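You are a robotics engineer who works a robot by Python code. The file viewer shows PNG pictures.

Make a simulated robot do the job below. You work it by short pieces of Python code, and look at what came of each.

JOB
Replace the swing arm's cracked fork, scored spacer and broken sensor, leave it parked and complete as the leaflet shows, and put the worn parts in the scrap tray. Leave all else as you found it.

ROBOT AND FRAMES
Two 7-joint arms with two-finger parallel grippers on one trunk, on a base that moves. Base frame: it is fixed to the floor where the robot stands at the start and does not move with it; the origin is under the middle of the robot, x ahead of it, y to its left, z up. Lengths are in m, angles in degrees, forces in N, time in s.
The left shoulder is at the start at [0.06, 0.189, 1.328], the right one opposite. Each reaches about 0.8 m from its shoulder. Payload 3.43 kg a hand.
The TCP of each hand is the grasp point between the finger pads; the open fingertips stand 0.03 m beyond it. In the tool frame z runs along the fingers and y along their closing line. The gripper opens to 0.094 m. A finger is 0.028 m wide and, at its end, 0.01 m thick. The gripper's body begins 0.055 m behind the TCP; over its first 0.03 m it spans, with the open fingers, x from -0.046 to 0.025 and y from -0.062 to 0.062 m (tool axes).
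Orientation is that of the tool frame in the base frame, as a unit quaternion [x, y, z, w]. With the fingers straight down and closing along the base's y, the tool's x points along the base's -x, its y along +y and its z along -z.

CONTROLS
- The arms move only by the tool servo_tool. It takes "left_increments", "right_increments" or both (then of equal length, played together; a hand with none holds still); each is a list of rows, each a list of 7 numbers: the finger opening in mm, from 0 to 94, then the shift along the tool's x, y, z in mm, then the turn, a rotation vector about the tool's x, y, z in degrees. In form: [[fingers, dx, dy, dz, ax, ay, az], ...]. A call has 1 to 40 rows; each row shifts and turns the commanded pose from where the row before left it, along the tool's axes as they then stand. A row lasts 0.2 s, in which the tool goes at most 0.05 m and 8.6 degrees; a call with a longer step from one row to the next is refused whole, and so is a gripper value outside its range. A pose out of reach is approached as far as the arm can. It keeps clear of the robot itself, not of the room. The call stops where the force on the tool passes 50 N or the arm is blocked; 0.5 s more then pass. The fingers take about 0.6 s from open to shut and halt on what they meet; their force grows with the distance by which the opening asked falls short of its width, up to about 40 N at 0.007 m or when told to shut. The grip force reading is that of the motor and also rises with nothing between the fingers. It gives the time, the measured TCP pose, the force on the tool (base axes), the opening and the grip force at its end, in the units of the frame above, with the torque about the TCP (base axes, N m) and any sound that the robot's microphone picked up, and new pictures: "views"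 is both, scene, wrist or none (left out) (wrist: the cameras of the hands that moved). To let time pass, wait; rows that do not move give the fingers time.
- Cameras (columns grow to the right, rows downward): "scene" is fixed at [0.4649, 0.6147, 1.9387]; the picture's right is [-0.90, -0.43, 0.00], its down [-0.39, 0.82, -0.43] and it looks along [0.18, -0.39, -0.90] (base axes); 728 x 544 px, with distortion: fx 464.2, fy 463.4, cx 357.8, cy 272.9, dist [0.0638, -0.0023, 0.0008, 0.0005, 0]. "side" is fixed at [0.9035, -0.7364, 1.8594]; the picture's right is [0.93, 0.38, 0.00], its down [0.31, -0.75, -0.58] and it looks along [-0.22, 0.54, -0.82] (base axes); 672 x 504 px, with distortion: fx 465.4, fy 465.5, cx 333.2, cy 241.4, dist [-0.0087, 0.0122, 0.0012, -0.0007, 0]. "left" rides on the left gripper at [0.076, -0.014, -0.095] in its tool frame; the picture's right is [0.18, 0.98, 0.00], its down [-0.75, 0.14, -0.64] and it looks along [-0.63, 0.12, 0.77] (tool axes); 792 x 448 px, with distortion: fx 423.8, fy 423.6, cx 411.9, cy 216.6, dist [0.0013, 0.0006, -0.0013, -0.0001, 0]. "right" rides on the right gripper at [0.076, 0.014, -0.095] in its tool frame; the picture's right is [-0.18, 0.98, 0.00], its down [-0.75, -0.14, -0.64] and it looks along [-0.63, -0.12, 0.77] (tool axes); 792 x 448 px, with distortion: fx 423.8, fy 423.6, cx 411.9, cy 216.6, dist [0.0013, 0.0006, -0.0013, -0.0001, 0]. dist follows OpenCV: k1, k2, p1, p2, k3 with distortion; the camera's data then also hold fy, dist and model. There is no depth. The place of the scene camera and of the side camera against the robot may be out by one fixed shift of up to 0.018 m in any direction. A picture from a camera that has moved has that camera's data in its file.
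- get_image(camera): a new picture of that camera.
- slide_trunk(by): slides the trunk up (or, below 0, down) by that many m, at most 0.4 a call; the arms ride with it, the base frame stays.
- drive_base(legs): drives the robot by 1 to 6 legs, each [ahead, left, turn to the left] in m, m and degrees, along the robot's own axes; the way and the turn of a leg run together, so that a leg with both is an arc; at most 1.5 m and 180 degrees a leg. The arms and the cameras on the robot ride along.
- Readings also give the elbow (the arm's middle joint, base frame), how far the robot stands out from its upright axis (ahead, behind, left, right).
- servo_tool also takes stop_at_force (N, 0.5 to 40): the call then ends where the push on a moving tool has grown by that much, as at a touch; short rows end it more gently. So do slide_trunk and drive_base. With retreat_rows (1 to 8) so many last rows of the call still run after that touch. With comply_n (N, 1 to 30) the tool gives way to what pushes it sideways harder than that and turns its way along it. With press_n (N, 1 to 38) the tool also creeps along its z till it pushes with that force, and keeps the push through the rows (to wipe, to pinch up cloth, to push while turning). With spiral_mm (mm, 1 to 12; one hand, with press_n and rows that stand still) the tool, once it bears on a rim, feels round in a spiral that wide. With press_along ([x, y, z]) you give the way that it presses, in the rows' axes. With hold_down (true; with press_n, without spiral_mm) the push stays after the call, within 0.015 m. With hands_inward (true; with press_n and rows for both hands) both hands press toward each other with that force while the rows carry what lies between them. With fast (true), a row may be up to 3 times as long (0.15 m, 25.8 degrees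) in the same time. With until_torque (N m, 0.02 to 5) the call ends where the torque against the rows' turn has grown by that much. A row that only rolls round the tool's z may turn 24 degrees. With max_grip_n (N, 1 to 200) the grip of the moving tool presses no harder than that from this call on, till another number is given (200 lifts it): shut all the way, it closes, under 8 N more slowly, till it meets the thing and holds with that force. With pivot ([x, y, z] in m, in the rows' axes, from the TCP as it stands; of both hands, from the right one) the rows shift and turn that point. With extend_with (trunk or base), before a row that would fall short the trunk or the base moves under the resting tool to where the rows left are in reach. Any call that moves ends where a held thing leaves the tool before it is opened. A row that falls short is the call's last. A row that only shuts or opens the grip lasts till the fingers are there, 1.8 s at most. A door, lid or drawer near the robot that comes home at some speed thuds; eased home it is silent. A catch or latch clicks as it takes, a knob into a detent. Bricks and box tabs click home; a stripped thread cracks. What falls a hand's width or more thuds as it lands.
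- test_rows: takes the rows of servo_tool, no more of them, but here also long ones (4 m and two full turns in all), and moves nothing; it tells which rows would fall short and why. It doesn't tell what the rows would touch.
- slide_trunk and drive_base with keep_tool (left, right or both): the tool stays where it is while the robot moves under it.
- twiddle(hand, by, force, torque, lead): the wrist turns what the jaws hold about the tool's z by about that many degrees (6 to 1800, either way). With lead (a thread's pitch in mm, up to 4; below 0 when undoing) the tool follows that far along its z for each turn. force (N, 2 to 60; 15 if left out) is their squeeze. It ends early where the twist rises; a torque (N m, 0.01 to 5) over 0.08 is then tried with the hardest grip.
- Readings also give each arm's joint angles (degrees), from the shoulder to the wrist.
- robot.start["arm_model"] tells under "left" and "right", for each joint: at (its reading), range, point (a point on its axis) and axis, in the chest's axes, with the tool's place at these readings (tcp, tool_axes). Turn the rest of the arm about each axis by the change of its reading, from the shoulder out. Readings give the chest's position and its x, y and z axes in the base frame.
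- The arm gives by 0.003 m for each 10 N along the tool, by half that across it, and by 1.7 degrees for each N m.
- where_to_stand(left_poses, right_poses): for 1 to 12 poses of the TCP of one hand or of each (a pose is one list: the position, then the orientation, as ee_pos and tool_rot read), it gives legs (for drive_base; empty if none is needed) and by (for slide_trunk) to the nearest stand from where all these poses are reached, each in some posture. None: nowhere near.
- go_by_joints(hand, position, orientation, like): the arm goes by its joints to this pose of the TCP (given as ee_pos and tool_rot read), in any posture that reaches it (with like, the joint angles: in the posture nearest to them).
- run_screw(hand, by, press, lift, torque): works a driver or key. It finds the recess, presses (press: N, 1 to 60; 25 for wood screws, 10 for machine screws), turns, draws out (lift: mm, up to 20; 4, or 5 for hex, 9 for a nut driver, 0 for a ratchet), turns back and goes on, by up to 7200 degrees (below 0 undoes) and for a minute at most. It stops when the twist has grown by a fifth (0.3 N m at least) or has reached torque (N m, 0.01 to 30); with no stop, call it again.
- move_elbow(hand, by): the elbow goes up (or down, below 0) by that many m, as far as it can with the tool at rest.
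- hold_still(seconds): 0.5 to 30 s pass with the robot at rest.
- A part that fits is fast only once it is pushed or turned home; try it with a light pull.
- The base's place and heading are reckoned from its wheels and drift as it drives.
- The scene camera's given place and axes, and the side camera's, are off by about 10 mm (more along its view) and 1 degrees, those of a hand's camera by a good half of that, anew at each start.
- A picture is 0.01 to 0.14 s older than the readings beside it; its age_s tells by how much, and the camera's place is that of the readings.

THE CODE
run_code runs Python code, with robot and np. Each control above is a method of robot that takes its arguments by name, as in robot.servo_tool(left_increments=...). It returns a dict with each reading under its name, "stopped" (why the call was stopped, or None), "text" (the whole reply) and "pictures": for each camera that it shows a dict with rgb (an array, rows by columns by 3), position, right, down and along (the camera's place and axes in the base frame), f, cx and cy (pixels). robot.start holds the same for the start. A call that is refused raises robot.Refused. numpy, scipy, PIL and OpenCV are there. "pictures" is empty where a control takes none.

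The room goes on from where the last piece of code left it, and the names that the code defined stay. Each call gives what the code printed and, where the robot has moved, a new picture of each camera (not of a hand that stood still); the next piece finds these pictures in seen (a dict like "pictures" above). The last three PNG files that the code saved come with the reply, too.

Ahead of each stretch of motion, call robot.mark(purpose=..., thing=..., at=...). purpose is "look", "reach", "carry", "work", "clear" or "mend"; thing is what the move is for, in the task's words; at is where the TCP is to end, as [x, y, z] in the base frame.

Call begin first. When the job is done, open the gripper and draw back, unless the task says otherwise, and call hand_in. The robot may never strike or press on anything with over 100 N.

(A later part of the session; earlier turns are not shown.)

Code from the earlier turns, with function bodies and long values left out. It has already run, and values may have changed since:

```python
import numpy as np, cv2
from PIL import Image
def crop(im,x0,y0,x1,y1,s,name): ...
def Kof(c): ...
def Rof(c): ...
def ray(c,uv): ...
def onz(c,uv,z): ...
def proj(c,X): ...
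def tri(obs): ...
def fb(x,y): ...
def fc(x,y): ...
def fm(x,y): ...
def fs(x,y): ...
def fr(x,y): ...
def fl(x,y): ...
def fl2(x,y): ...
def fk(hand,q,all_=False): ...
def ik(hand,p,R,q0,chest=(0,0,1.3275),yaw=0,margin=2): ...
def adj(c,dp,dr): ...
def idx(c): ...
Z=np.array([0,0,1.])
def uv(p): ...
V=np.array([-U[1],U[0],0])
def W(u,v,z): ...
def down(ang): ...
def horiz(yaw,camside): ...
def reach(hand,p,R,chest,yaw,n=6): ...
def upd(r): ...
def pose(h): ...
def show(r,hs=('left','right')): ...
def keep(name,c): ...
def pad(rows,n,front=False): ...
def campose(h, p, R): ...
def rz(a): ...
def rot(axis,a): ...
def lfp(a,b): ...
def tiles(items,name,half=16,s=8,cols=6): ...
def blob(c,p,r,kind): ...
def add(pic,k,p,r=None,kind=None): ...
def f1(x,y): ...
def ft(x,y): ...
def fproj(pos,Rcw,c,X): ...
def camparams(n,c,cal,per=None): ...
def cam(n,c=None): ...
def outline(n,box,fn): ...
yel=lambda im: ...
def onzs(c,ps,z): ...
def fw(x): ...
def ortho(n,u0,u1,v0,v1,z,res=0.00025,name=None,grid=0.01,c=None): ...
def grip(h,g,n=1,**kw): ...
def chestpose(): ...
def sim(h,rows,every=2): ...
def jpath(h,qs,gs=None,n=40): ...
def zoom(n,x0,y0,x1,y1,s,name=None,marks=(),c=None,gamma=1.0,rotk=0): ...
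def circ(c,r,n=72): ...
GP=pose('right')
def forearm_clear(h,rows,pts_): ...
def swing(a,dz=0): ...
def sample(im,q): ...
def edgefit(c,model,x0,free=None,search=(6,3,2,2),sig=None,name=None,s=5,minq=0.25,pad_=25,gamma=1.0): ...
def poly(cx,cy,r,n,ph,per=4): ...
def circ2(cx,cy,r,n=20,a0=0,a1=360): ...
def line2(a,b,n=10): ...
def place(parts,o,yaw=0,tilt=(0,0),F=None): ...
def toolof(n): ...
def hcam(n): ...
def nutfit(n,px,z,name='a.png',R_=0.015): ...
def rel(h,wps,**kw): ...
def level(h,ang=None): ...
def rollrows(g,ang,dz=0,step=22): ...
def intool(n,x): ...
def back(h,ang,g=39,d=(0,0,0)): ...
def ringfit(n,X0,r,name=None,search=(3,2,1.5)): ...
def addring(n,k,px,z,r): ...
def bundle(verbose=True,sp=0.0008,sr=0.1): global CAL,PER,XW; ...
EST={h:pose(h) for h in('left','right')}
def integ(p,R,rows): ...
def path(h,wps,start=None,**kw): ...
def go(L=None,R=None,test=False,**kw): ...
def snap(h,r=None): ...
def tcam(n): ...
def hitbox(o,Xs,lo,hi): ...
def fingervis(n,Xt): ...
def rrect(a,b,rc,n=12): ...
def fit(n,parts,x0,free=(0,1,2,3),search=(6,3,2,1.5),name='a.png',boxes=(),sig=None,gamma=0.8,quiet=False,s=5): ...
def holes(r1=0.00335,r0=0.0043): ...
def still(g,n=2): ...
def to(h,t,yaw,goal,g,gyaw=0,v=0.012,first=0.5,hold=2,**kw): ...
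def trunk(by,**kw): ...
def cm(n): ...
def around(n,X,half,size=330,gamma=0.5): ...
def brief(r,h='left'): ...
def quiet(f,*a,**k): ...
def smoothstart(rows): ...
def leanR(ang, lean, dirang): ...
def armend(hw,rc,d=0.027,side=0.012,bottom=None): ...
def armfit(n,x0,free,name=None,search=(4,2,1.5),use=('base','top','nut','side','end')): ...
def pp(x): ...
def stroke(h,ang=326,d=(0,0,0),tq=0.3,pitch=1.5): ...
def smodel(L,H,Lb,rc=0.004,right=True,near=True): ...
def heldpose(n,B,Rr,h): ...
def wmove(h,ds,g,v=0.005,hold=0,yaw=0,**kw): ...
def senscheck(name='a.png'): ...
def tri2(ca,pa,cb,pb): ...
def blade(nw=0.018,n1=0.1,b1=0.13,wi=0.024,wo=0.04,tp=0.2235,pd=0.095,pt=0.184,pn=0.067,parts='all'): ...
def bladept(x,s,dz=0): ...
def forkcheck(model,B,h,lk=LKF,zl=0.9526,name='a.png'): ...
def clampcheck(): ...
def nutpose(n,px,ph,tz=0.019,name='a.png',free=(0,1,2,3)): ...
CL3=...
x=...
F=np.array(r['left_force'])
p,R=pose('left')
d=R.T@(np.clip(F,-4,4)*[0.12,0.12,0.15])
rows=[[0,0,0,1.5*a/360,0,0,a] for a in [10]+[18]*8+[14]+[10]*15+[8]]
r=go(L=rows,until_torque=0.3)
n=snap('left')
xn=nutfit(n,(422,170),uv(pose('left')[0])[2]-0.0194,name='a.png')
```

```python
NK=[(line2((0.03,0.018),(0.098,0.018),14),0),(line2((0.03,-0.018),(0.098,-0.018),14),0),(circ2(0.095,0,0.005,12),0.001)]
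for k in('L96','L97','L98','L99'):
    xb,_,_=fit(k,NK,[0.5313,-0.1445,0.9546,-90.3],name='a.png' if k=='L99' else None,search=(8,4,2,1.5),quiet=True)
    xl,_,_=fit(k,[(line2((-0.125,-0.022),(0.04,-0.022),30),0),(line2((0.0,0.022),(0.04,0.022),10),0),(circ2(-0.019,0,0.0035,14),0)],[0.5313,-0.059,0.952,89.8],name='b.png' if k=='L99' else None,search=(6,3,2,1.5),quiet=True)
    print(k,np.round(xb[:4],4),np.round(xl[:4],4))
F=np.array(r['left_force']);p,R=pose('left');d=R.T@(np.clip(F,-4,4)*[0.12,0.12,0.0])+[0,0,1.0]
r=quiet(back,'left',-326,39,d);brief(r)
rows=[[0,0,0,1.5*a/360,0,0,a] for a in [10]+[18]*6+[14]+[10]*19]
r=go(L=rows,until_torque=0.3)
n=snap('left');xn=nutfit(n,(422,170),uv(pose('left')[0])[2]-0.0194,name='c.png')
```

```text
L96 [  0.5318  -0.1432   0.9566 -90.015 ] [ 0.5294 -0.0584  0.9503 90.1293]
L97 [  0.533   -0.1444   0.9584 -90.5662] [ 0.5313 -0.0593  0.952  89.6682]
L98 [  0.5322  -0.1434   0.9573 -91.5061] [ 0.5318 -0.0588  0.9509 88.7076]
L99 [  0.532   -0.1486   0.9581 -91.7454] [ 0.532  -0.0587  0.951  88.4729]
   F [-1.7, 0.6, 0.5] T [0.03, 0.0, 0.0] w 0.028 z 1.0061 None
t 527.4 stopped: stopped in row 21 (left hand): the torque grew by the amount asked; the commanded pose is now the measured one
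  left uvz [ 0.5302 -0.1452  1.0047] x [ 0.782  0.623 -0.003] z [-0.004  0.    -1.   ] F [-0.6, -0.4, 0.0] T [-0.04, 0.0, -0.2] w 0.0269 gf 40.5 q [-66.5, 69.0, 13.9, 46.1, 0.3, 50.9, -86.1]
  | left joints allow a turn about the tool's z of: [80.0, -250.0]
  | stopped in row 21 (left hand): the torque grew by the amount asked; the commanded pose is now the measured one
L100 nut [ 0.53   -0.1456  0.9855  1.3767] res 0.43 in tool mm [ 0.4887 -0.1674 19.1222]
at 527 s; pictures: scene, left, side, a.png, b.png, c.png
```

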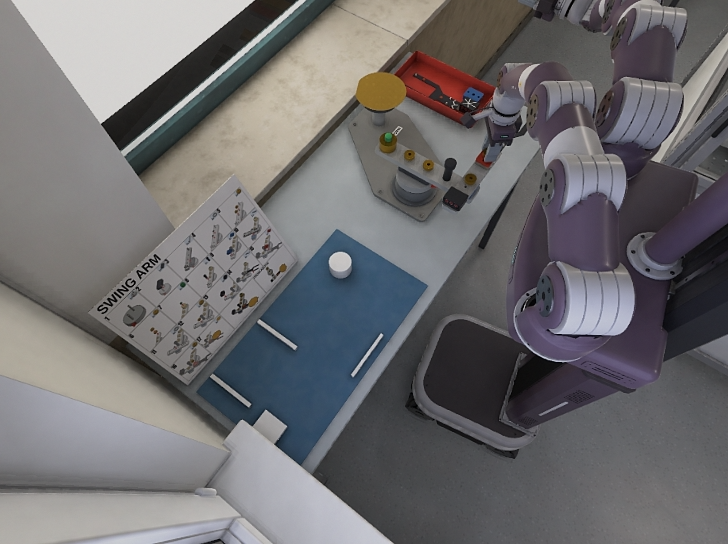

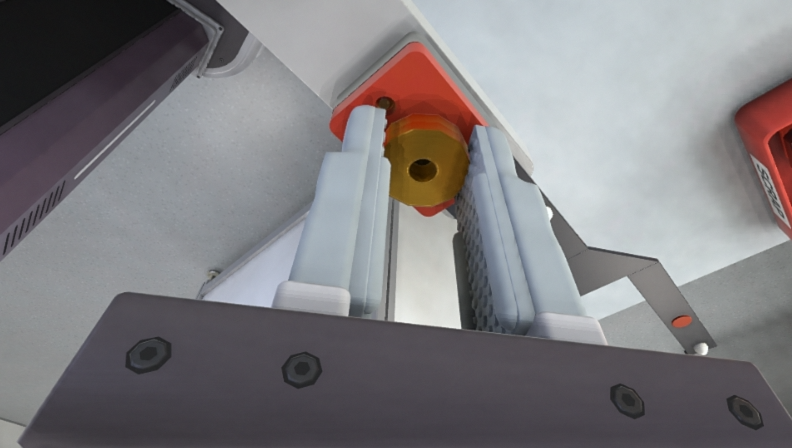

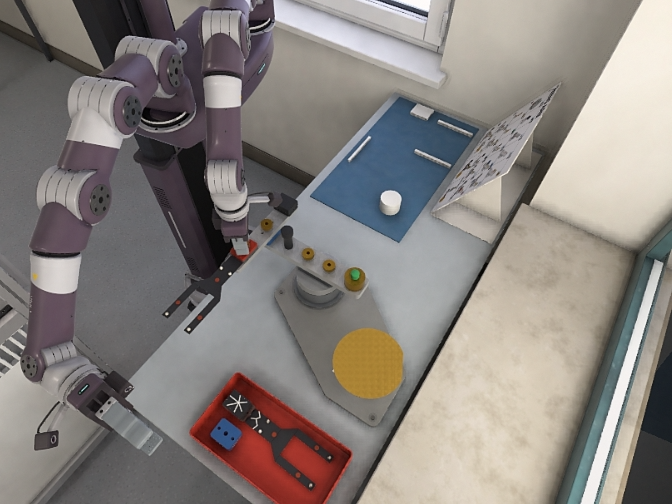

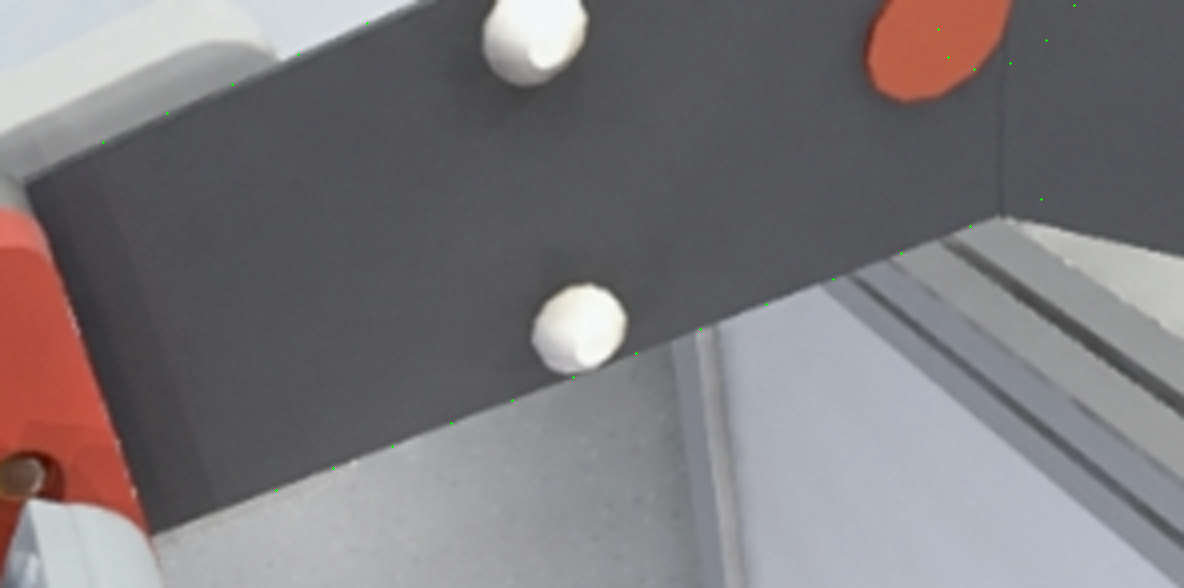

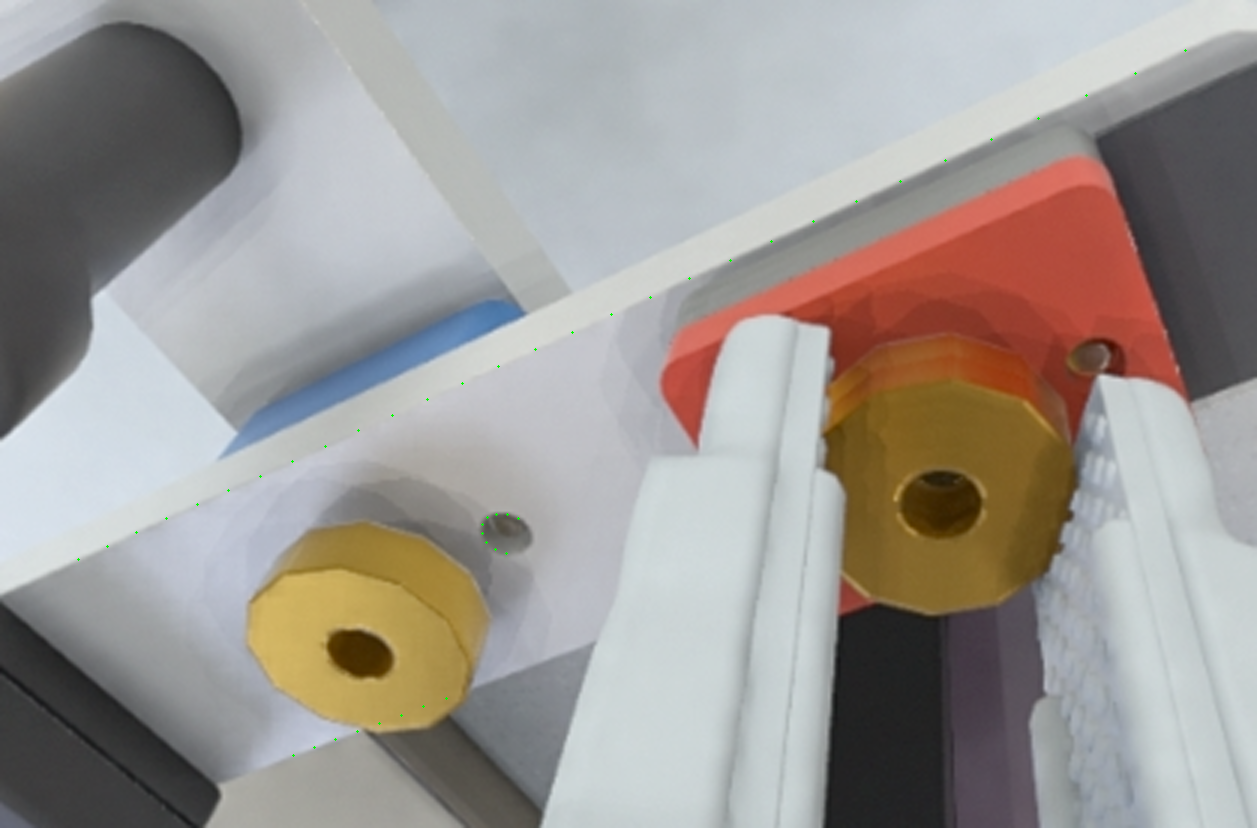

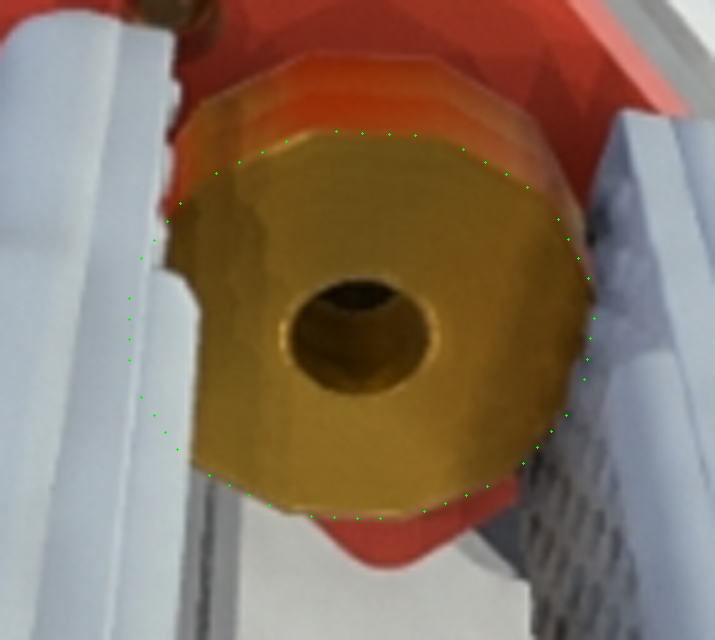

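```python
r=go(L=[[0,0,0,0.0125,0,0,3.0]]*26,until_torque=0.9)
n=snap('left');xn=nutfit(n,(422,170),uv(pose('left')[0])[2]-0.0194,name='a.png')
```

```text
t 533.4 stopped: None
  left uvz [ 0.5307 -0.144   1.0048] x [ 0.79  -0.613 -0.005] z [-0.006 -0.001 -1.   ] F [-2.6, 0.9, 0.5] T [0.12, 0.07, 0.62] w 0.0271 gf 40.1 q [-66.5, 68.8, 14.1, 46.4, 0.3, 50.7, -162.7]
  | left joints allow a turn about the tool's z of: [0.0, -330.0]
L101 nut [  0.5301  -0.1446   0.9858 -12.9929] res 0.15 in tool mm [ 0.3603 -0.2099 18.996 ]
at 533 s; pictures: scene, left, side, a.png
```

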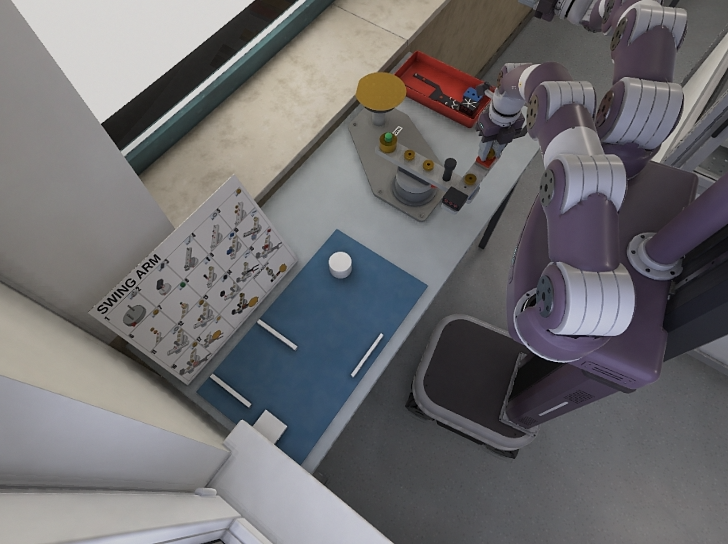

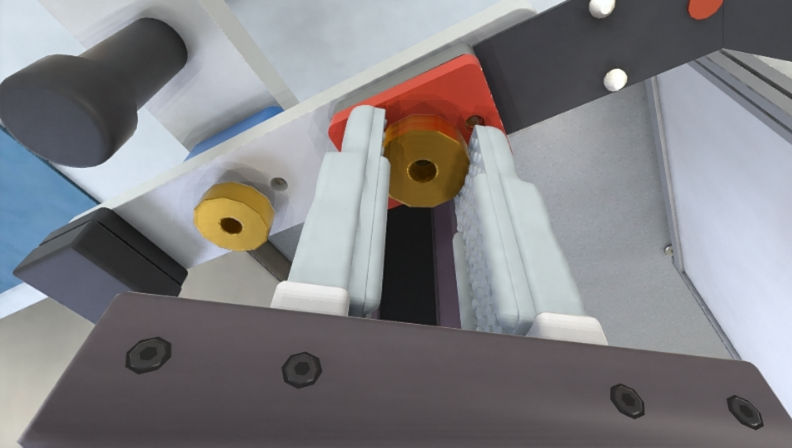

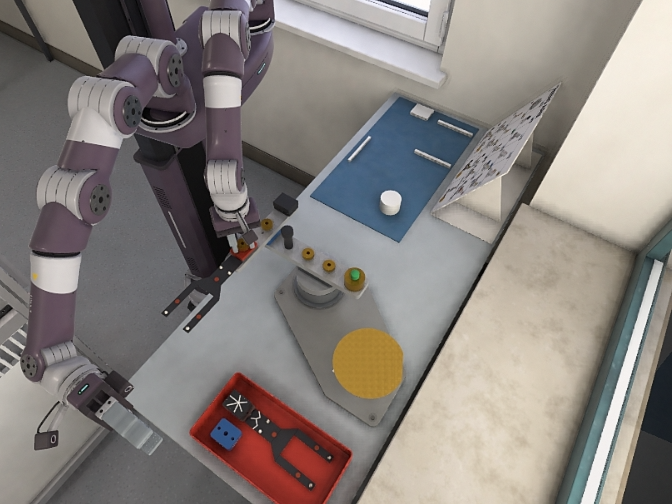

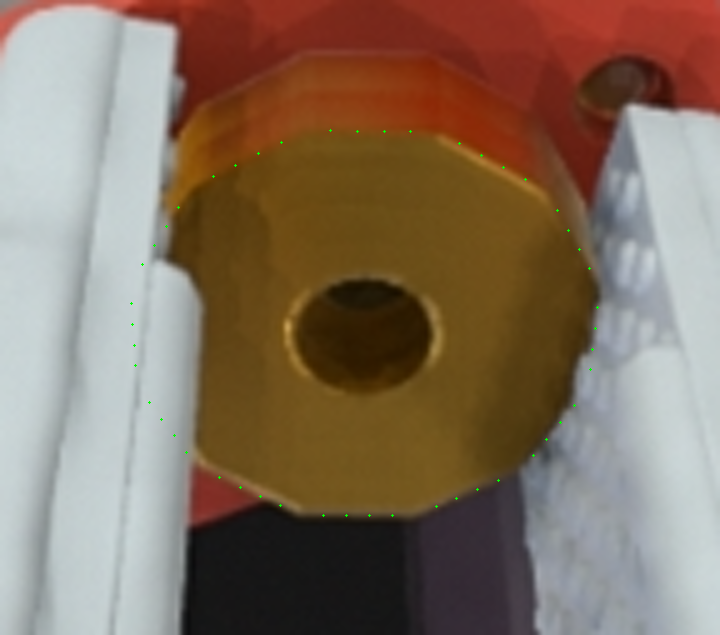

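```python
LKN=[(line2((-0.125,-0.022),(0.04,-0.022),30),0),(line2((0.02,0.022),(0.045,0.022),10),0),(circ2(-0.019,0,0.0035,14),0)]
for k in('L96','L101'):
    xb,_,_=fit(k,NK[:2],[0.5313,-0.1445,0.9546,-90.3],free=(0,2,3),name='a.png',search=(8,4,2,1.5),quiet=True)
    xl,_,_=fit(k,LKN,[0.5313,-0.059,0.952,89.8],name='b.png',search=(6,3,2,1.5),quiet=True)
    xa,_,_=fit(k,[(line2((0.03,-0.027),(0.075,-0.027),20),0)],[0.5313,-0.059,0.9215,0.3],free=(1,3),name=None,search=(6,3,2,1.5),quiet=True)
    xc,_,_=fit(k,CL3,[0.5313,-0.1443,0.9700,89.7],name=None,search=(6,4,2,1.5),quiet=True)
    print(k,'fork',np.round(xb[:4],4),'link',np.round(xl[:4],4),'arm',np.round(xa[:4],4),'clamp',np.round(xc[3],2))
keep('sd31',seen['side'])
Image.fromarray(np.hstack([zoom(k,150,180,380,345,3) for k in('sd1','sd31')])).save('c.png')
```

```text
L96 fork [  0.5316  -0.1445   0.9564 -90.0071] link [ 0.5294 -0.0584  0.9504 90.1241] arm [ 0.5313 -0.0592  0.9215  1.3872] clamp 90.01
L101 fork [  0.5317  -0.1445   0.9581 -91.5061] link [ 0.5305 -0.0582  0.9506 89.0078] arm [ 0.5313 -0.0593  0.9215  0.8752] clamp 88.45
at 533 s; pictures: a.png, b.png, c.png
```

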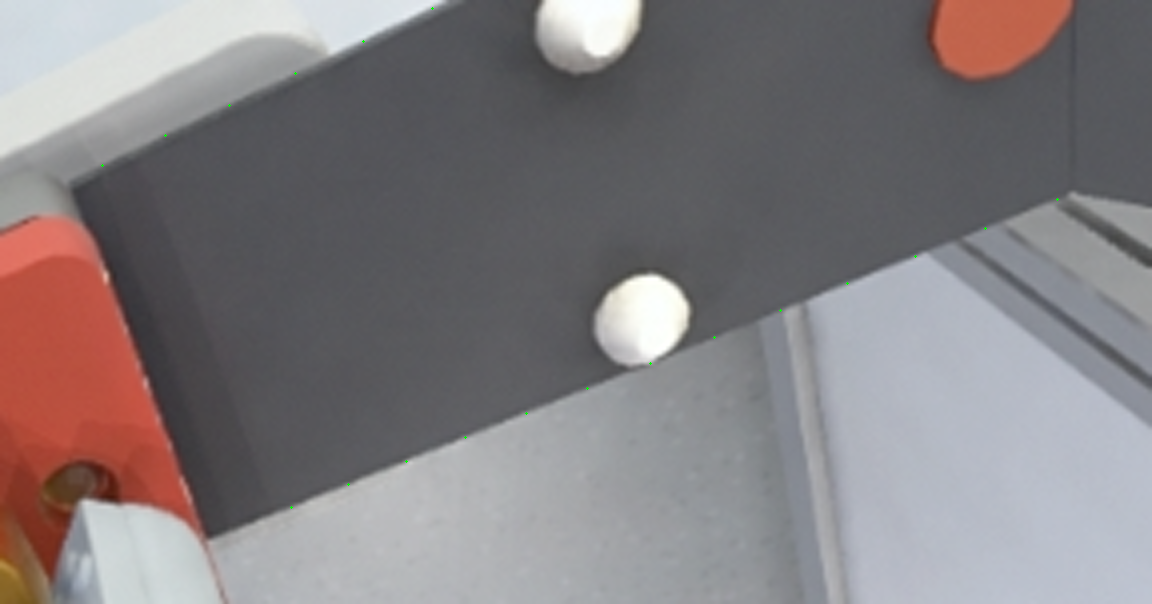

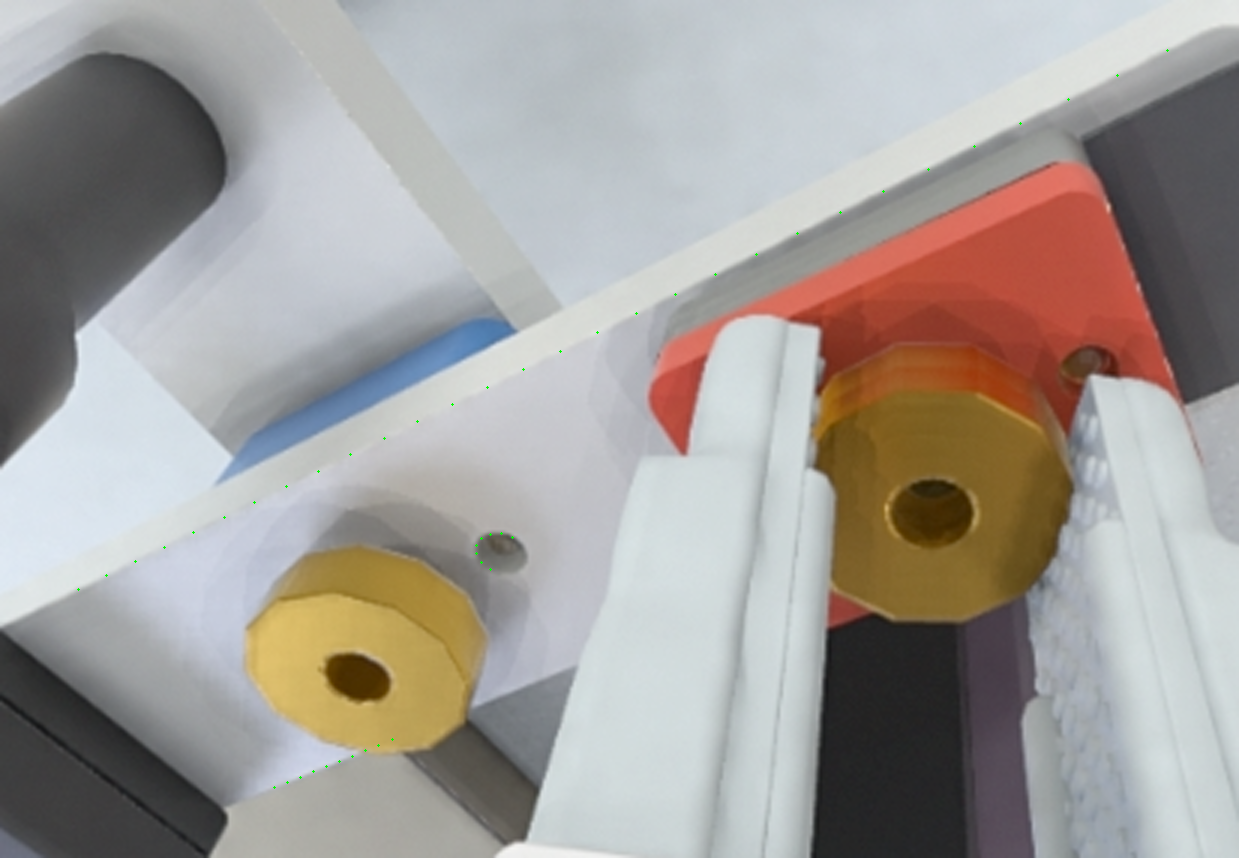

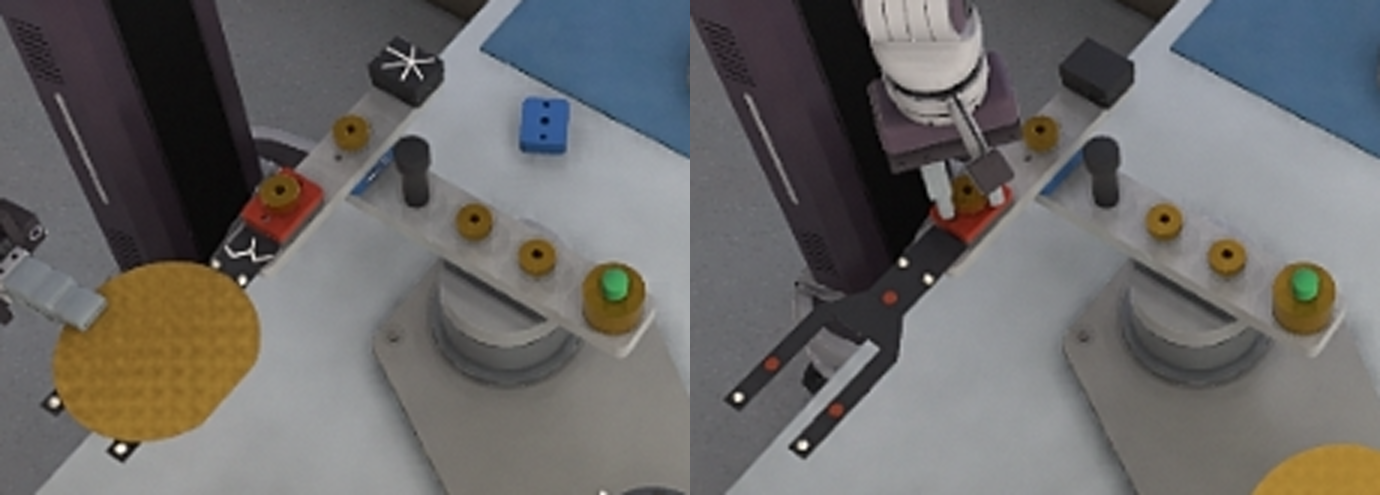

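```python
r=go(L=[[0,0,0,0,0,0,1.0]]*6+still(0,2),until_torque=0.15)
n=snap('left');xn=nutfit(n,(422,170),uv(pose('left')[0])[2]-0.0194,name='a.png')
xb,_,_=fit(n,NK[:2],[0.5313,-0.1445,0.9546,-91.3],free=(0,2,3),name=None,search=(8,4,2,1.5))
xl,_,_=fit(n,LKN,[0.5313,-0.059,0.952,89.3],name=None,search=(6,3,2,1.5))
```

```text
t 535.8 stopped: None
  left uvz [ 0.5308 -0.1443  1.0048] x [ 0.712 -0.702 -0.004] z [-0.004  0.001 -1.   ] F [-1.2, 3.5, 0.0] T [0.05, 0.02, 0.39] w 0.0277 gf 40.3 q [-66.5, 69.0, 14.0, 46.1, 0.3, 51.0, -169.3]
  | left joints allow a turn about the tool's z of: [0.0, -340.0]
L102 nut [ 0.5292 -0.1441  0.9848 12.0717] res 0.2 in tool mm [ 0.0727 -0.1568 18.7675]
L102 world [ 0.5303 -0.1445  0.9565] [-91.36   0.     0.  ] | tool [ 1.23 -0.67 47.1 ] yaw 46.79 res 0.07 n 28
numpy/_core/fromnumeric.py:3860: RuntimeWarning: Mean of empty slice.
  return _methods._mean(a, axis=axis, dtype=dtype,
numpy/_core/_methods.py:144: RuntimeWarning: invalid value encountered in scalar divide
  ret = ret.dtype.type(ret / rcount)
L102 world [0.5345 0.2537 0.955 ] [89.07  0.    0.  ] | tool [-275.16 -287.35   49.16] yaw -133.63 res nan n 34
at 536 s; pictures: scene, left, side, a.png
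```

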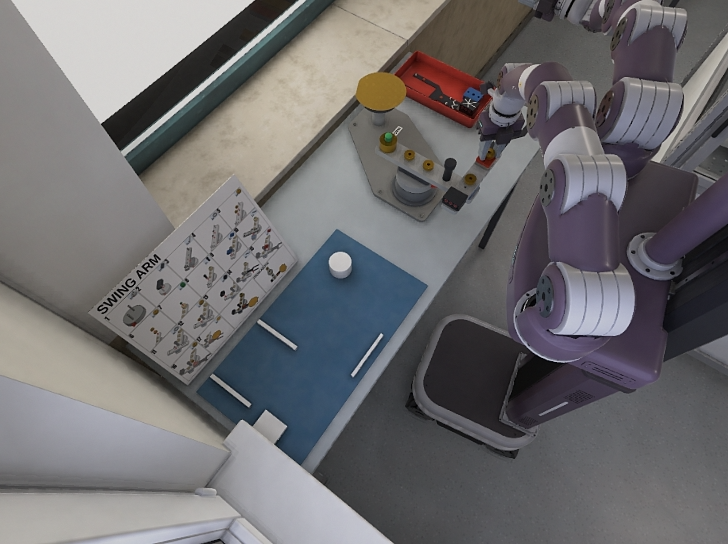

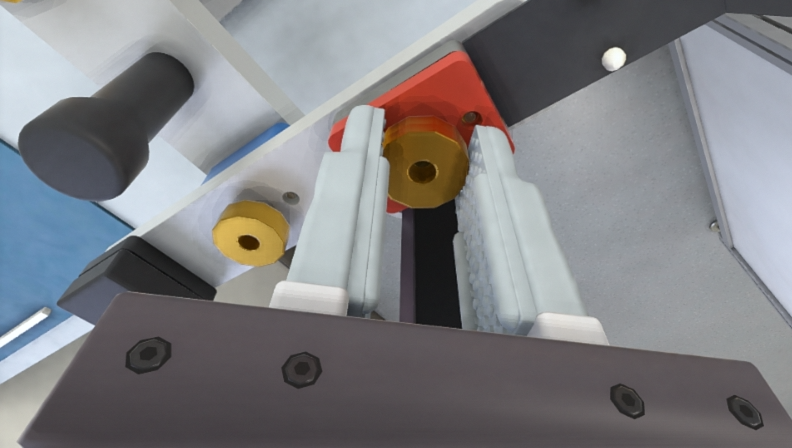

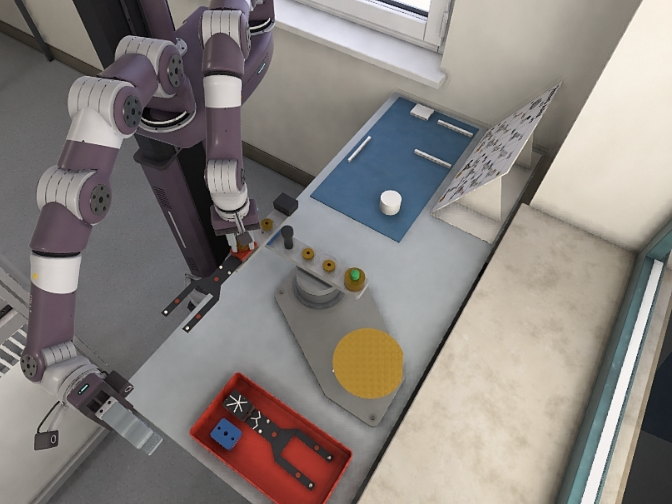

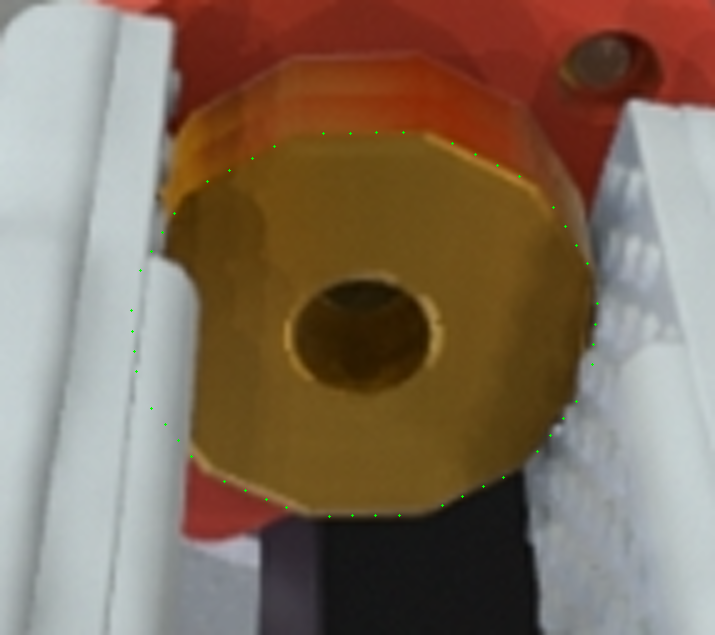

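```python
F=np.array(r['left_force']);p,R=pose('left');d=R.T@(np.clip(F,-4,4)*[0.12,0.12,0.0])
r=quiet(back,'left',-41.5,39,d);brief(r)
n=snap('left');xn0=nutfit(n,(422,170),uv(pose('left')[0])[2]-0.0194,name=None)
r=go(L=[[0,0,0,0,0,0,1.5]]*20,until_torque=0.75)
n=snap('left');xn=nutfit(n,(422,170),uv(pose('left')[0])[2]-0.0194,name='a.png')
```

```text
F [2.6, 0.7, -0.3] T [-0.07, 0.02, 0.02] w 0.0281 z 1.006 None
L103 nut [ 0.5299 -0.1459  0.9848 13.0298] res 0.3 in tool mm [-1.2107 -0.1359 19.8351]
t 543.1 stopped: None
  left uvz [ 0.5307 -0.1443  1.0057] x [ 0.833 -0.553 -0.004] z [-0.004  0.001 -1.   ] F [0.5, -1.9, 0.2] T [-0.03, 0.0, 0.03] w 0.0281 gf 39.6 q [-66.4, 68.8, 14.1, 46.3, 0.3, 50.8, -158.5]
  | left joints allow a turn about the tool's z of: [10.0, -330.0]
L104 nut [ 0.5307 -0.1449  0.985   9.5099] res 0.11 in tool mm [-1.5026 -0.2675 19.0101]
at 543 s; pictures: scene, left, side, a.png
```

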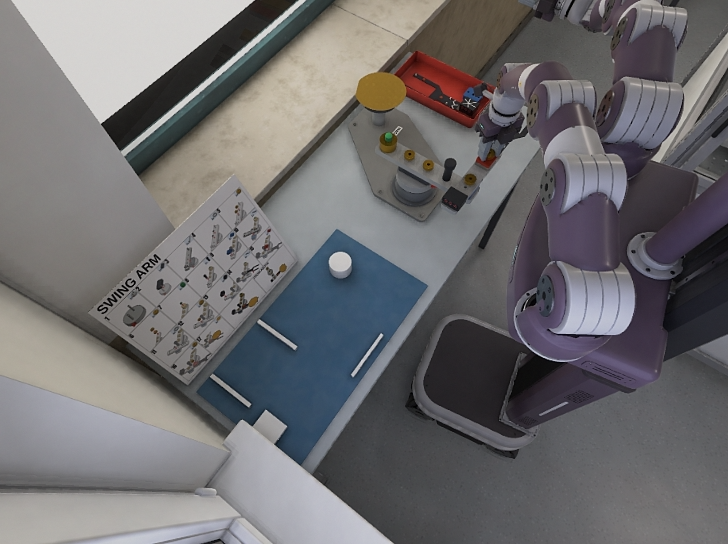

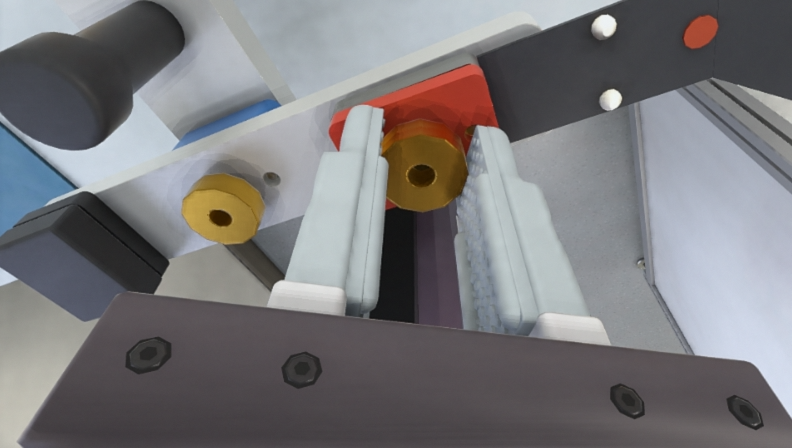

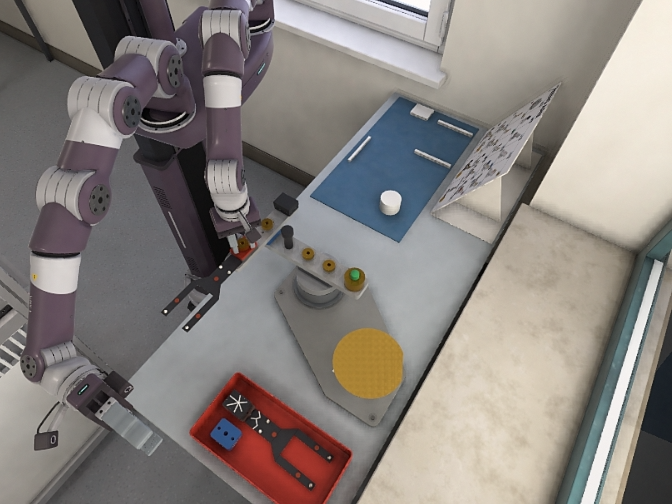

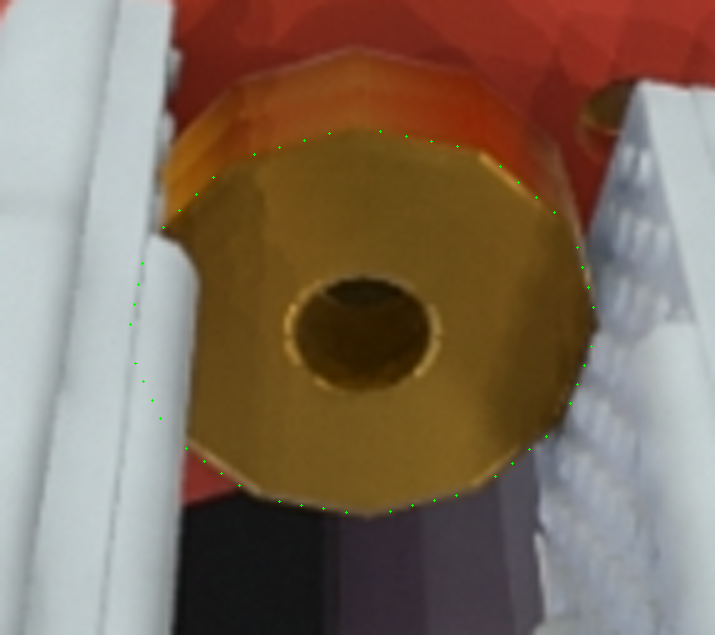

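```python
r=go(L=[[0,0,0,0,0,0,1.5]]*4+still(0,3),until_torque=0.8)
n=snap('left');xn2=nutfit(n,(422,173),uv(pose('left')[0])[2]-0.0194,name='a.png')
print(r['text'])
```

```text
t 544.5 stopped: None
  left uvz [ 0.5305 -0.1439  1.0055] x [ 0.769 -0.639  0.002] z [-0.001 -0.004 -1.   ] F [1.0, -1.3, 0.2] T [0.03, -0.06, -0.13] w 0.0275 gf 40.2 q [-66.6, 68.2, 14.5, 46.9, 0.2, 50.1, -164.5]
  | left joints allow a turn about the tool's z of: [0.0, -330.0]
L105 nut [ 0.5302 -0.1441  0.9863  9.4465] res 0.13 in tool mm [-0.6985 -0.153  19.2633]
time: 544.5
left_ee_pos: [0.4929, -0.2433, 1.0055]
left_tool_rot: [0.903, -0.429, 0.0, 0.002]
left_force: [1.0, -1.3, 0.2]
left_mean force: [0.04, -1.06, -0.08]
left_wrist_torque: [0.03, -0.06, -0.13]
left_grip_width: 0.0275
left_grip_force: 40.2
left_joint angles: [-66.6, 68.2, 14.5, 46.9, 0.2, 50.1, -164.5]
left_elbow: [0.4024, -0.0305, 1.3601]
right_ee_pos: [0.5784, -0.6838, 1.1195]
right_tool_rot: [-0.449, 0.548, -0.543, 0.451]
right_force: [0.4, 0.2, 0.0]
right_mean force: [0.03, -0.25, -0.16]
right_wrist_torque: [-0.02, 0.02, 0.0]
right_grip_width: 0.04
right_grip_force: 0.1
right_joint angles: [79.2, 80.1, 18.1, 34.7, -74.8, -74.1, -45.0]
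right_elbow: [0.3362, -0.4245, 1.2815]
left joints allow a turn about the tool's z of: [0.0, -330.0]
trunk travel left (down, up): [-0.884, 0.106]
robot x, y, heading: [0.2154, 0.0679, 0.1]
stands out: [0.394, 0.264, 0.271, 0.833]
chest position: [0.217, 0.0618, 1.3109]
chest axes: [[1.0, 0.0008, -0.0006], [-0.0008, 1.0, 0.0035], [0.0006, -0.0035, 1.0]]
at 545 s; pictures: scene, left, side, a.png
```

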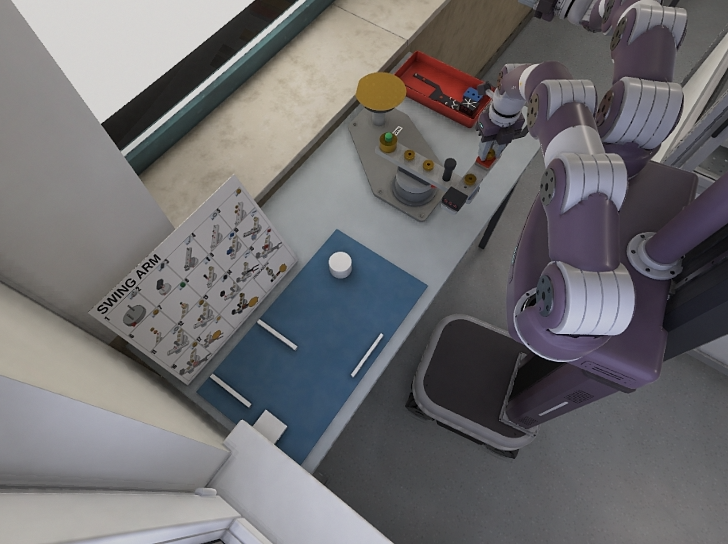

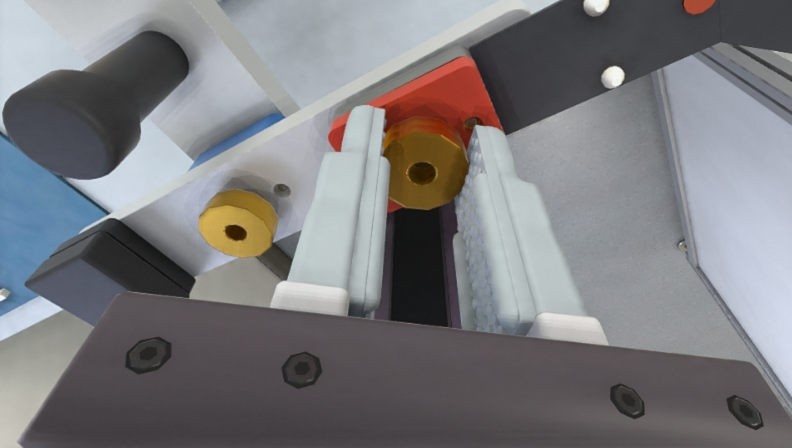

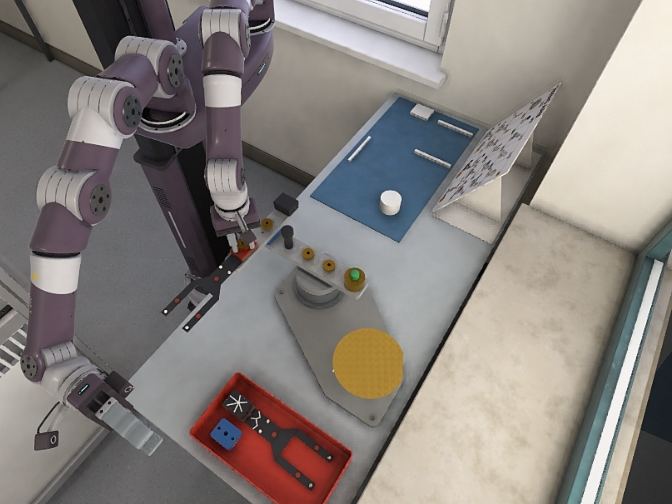

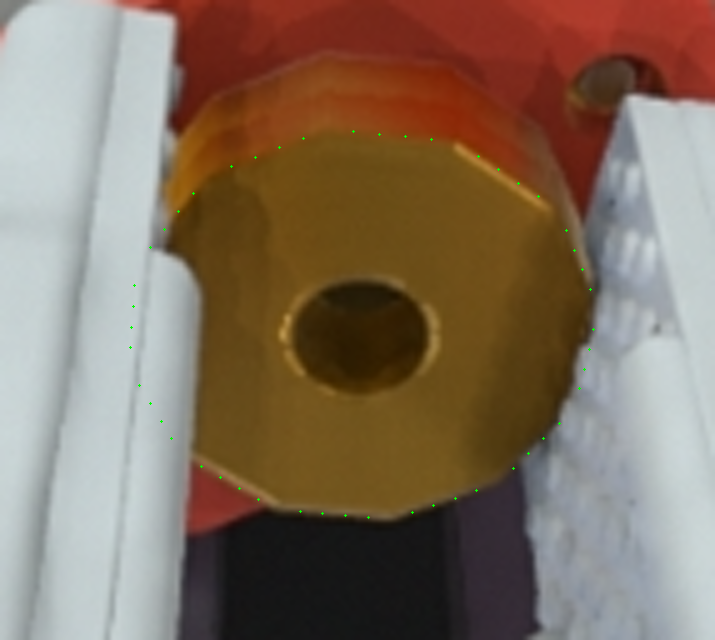

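```python
p,R=pose('left');EST['left']=(p,R)
RLp=leanR(90,28,90);PARKL=W(0.51,0.06,1.19)
robot.mark(purpose='clear',thing='fork nut',at=list(PARKL))
wps=[(p+Z*0.04+V*0.003,R,44),(W(0.525,-0.06,1.10),leanR(10,10,90),70),(PARKL,RLp,94)]
rows=[[40,0,0,0,0,0,0]]*2+path('left',wps,v=0.035,w=8,g0=40,smooth=0.015)
sim('left',rows,3);go(L=rows,test=True);
```

```text
0 tcp [ 0.531 -0.144  1.006] wrist [ 0.531 -0.143  1.21 ] elbow [0.399 0.046 1.356] [ -66.   68.   15.   47.    0.   50. -165.] 0.0
3 tcp [ 0.53  -0.136  1.048] wrist [ 0.531 -0.134  1.253] elbow [0.396 0.055 1.396] [ -66.   60.   16.   53.    1.   51. -163.] 0.0
6 tcp [ 0.528 -0.1    1.073] wrist [ 0.532 -0.082  1.277] elbow [0.396 0.085 1.445] [ -62.   47.   22.   66.    6.   42. -148.] 0.0
9 tcp [ 0.525 -0.064  1.098] wrist [ 0.526 -0.029  1.3  ] elbow [0.39  0.117 1.485] [ -58.   35.   27.   78.   12.   34. -135.] 0.0
12 tcp [ 0.521 -0.03   1.123] wrist [0.53  0.021 1.321] elbow [0.386 0.15  1.514] [ -53.   27.   29.   86.   23.   32. -127.] 0.0
15 tcp [0.517 0.004 1.148] wrist [0.529 0.073 1.341] elbow [0.377 0.184 1.538] [ -48.   18.   31.   94.   35.   32. -121.] 0.0
18 tcp [0.513 0.038 1.173] wrist [0.52  0.124 1.359] elbow [0.361 0.217 1.56 ] [ -42.   10.   33.  102.   46.   32. -113.] 0.0
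21 tcp [0.51 0.06 1.19] wrist [0.51  0.156 1.371] elbow [0.346 0.237 1.573] [ -38.    5.   33.  107.   52.   32. -108.] 0.0
22 rows: every row is in reach
at 545 s; pictures: scene, side
```

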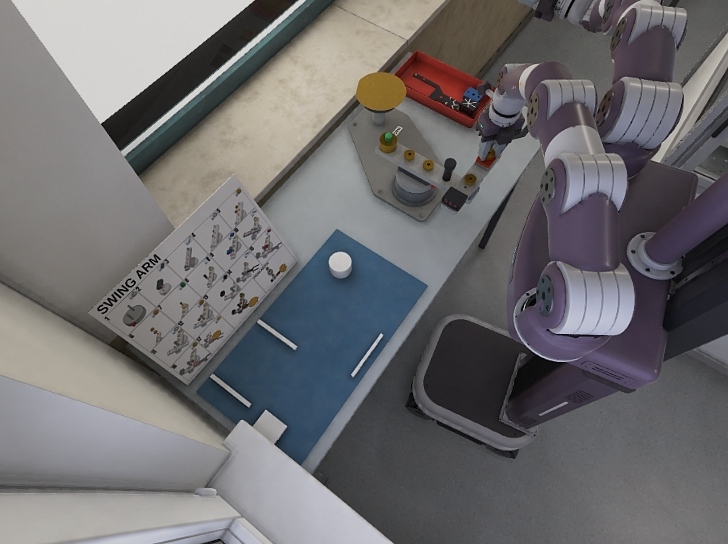

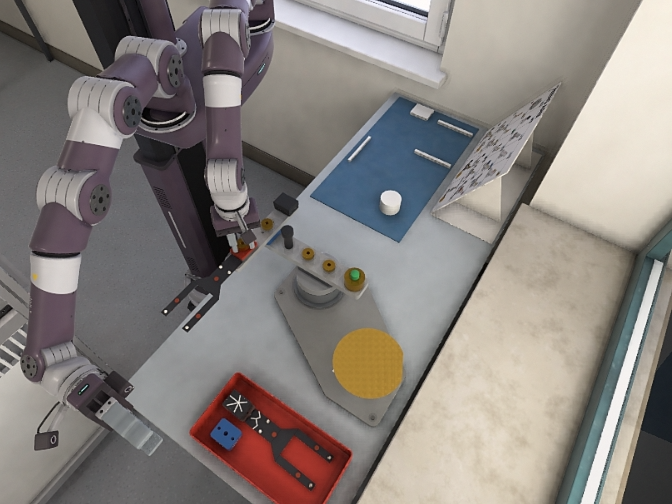

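```python
r=go(L=rows)
robot.mark(purpose='reach',thing='wafer',at=list(GP[0]))
r=trunk(-0.035)
n=snap('left');print(n);LV=n
keep('sd32',robot.get_image(camera='side')['pictures']['side'])
zoom(n,300,40,520,330,4,name='a.png');
Image.fromarray(np.hstack([zoom(k,150,180,380,345,3) for k in('sd1','sd32')])).save('b.png')
```

```text
t 549.5 stopped: None
  left uvz [0.5107 0.0602 1.1908] x [-0.005  0.885 -0.466] z [-0.005 -0.466 -0.885] F [0.8, -0.9, 0.6] T [0.02, -0.01, 0.04] w 0.0923 gf 0.1 q [-38.0, 4.3, 34.5, 105.8, 50.5, 32.9, -105.6]
  | left joints allow a turn about the tool's z of: [80.0, -280.0]
t 550.5 stopped: None
  left uvz [0.5117 0.059  1.1572] x [-0.002  0.885 -0.466] z [-0.006 -0.466 -0.885] F [-0.7, -0.1, 0.4] T [-0.01, 0.02, 0.0] w 0.0923 gf 0.0 q [-38.0, 4.4, 34.9, 105.2, 50.5, 32.9, -105.6]
  right uvz [ 0.7    -0.56    1.0857] x [ 0.002 -1.    -0.007] z [ 1.     0.002 -0.004] F [0.5, -0.1, 0.3] T [0.01, 0.01, 0.01] w 0.04 gf 0.1 q [79.2, 80.8, 18.0, 33.8, -74.9, -74.0, -44.6]
[0.2177, 0.064, 1.2781]
L106
at 551 s; pictures: scene, right, left, side, a.png, b.png
```

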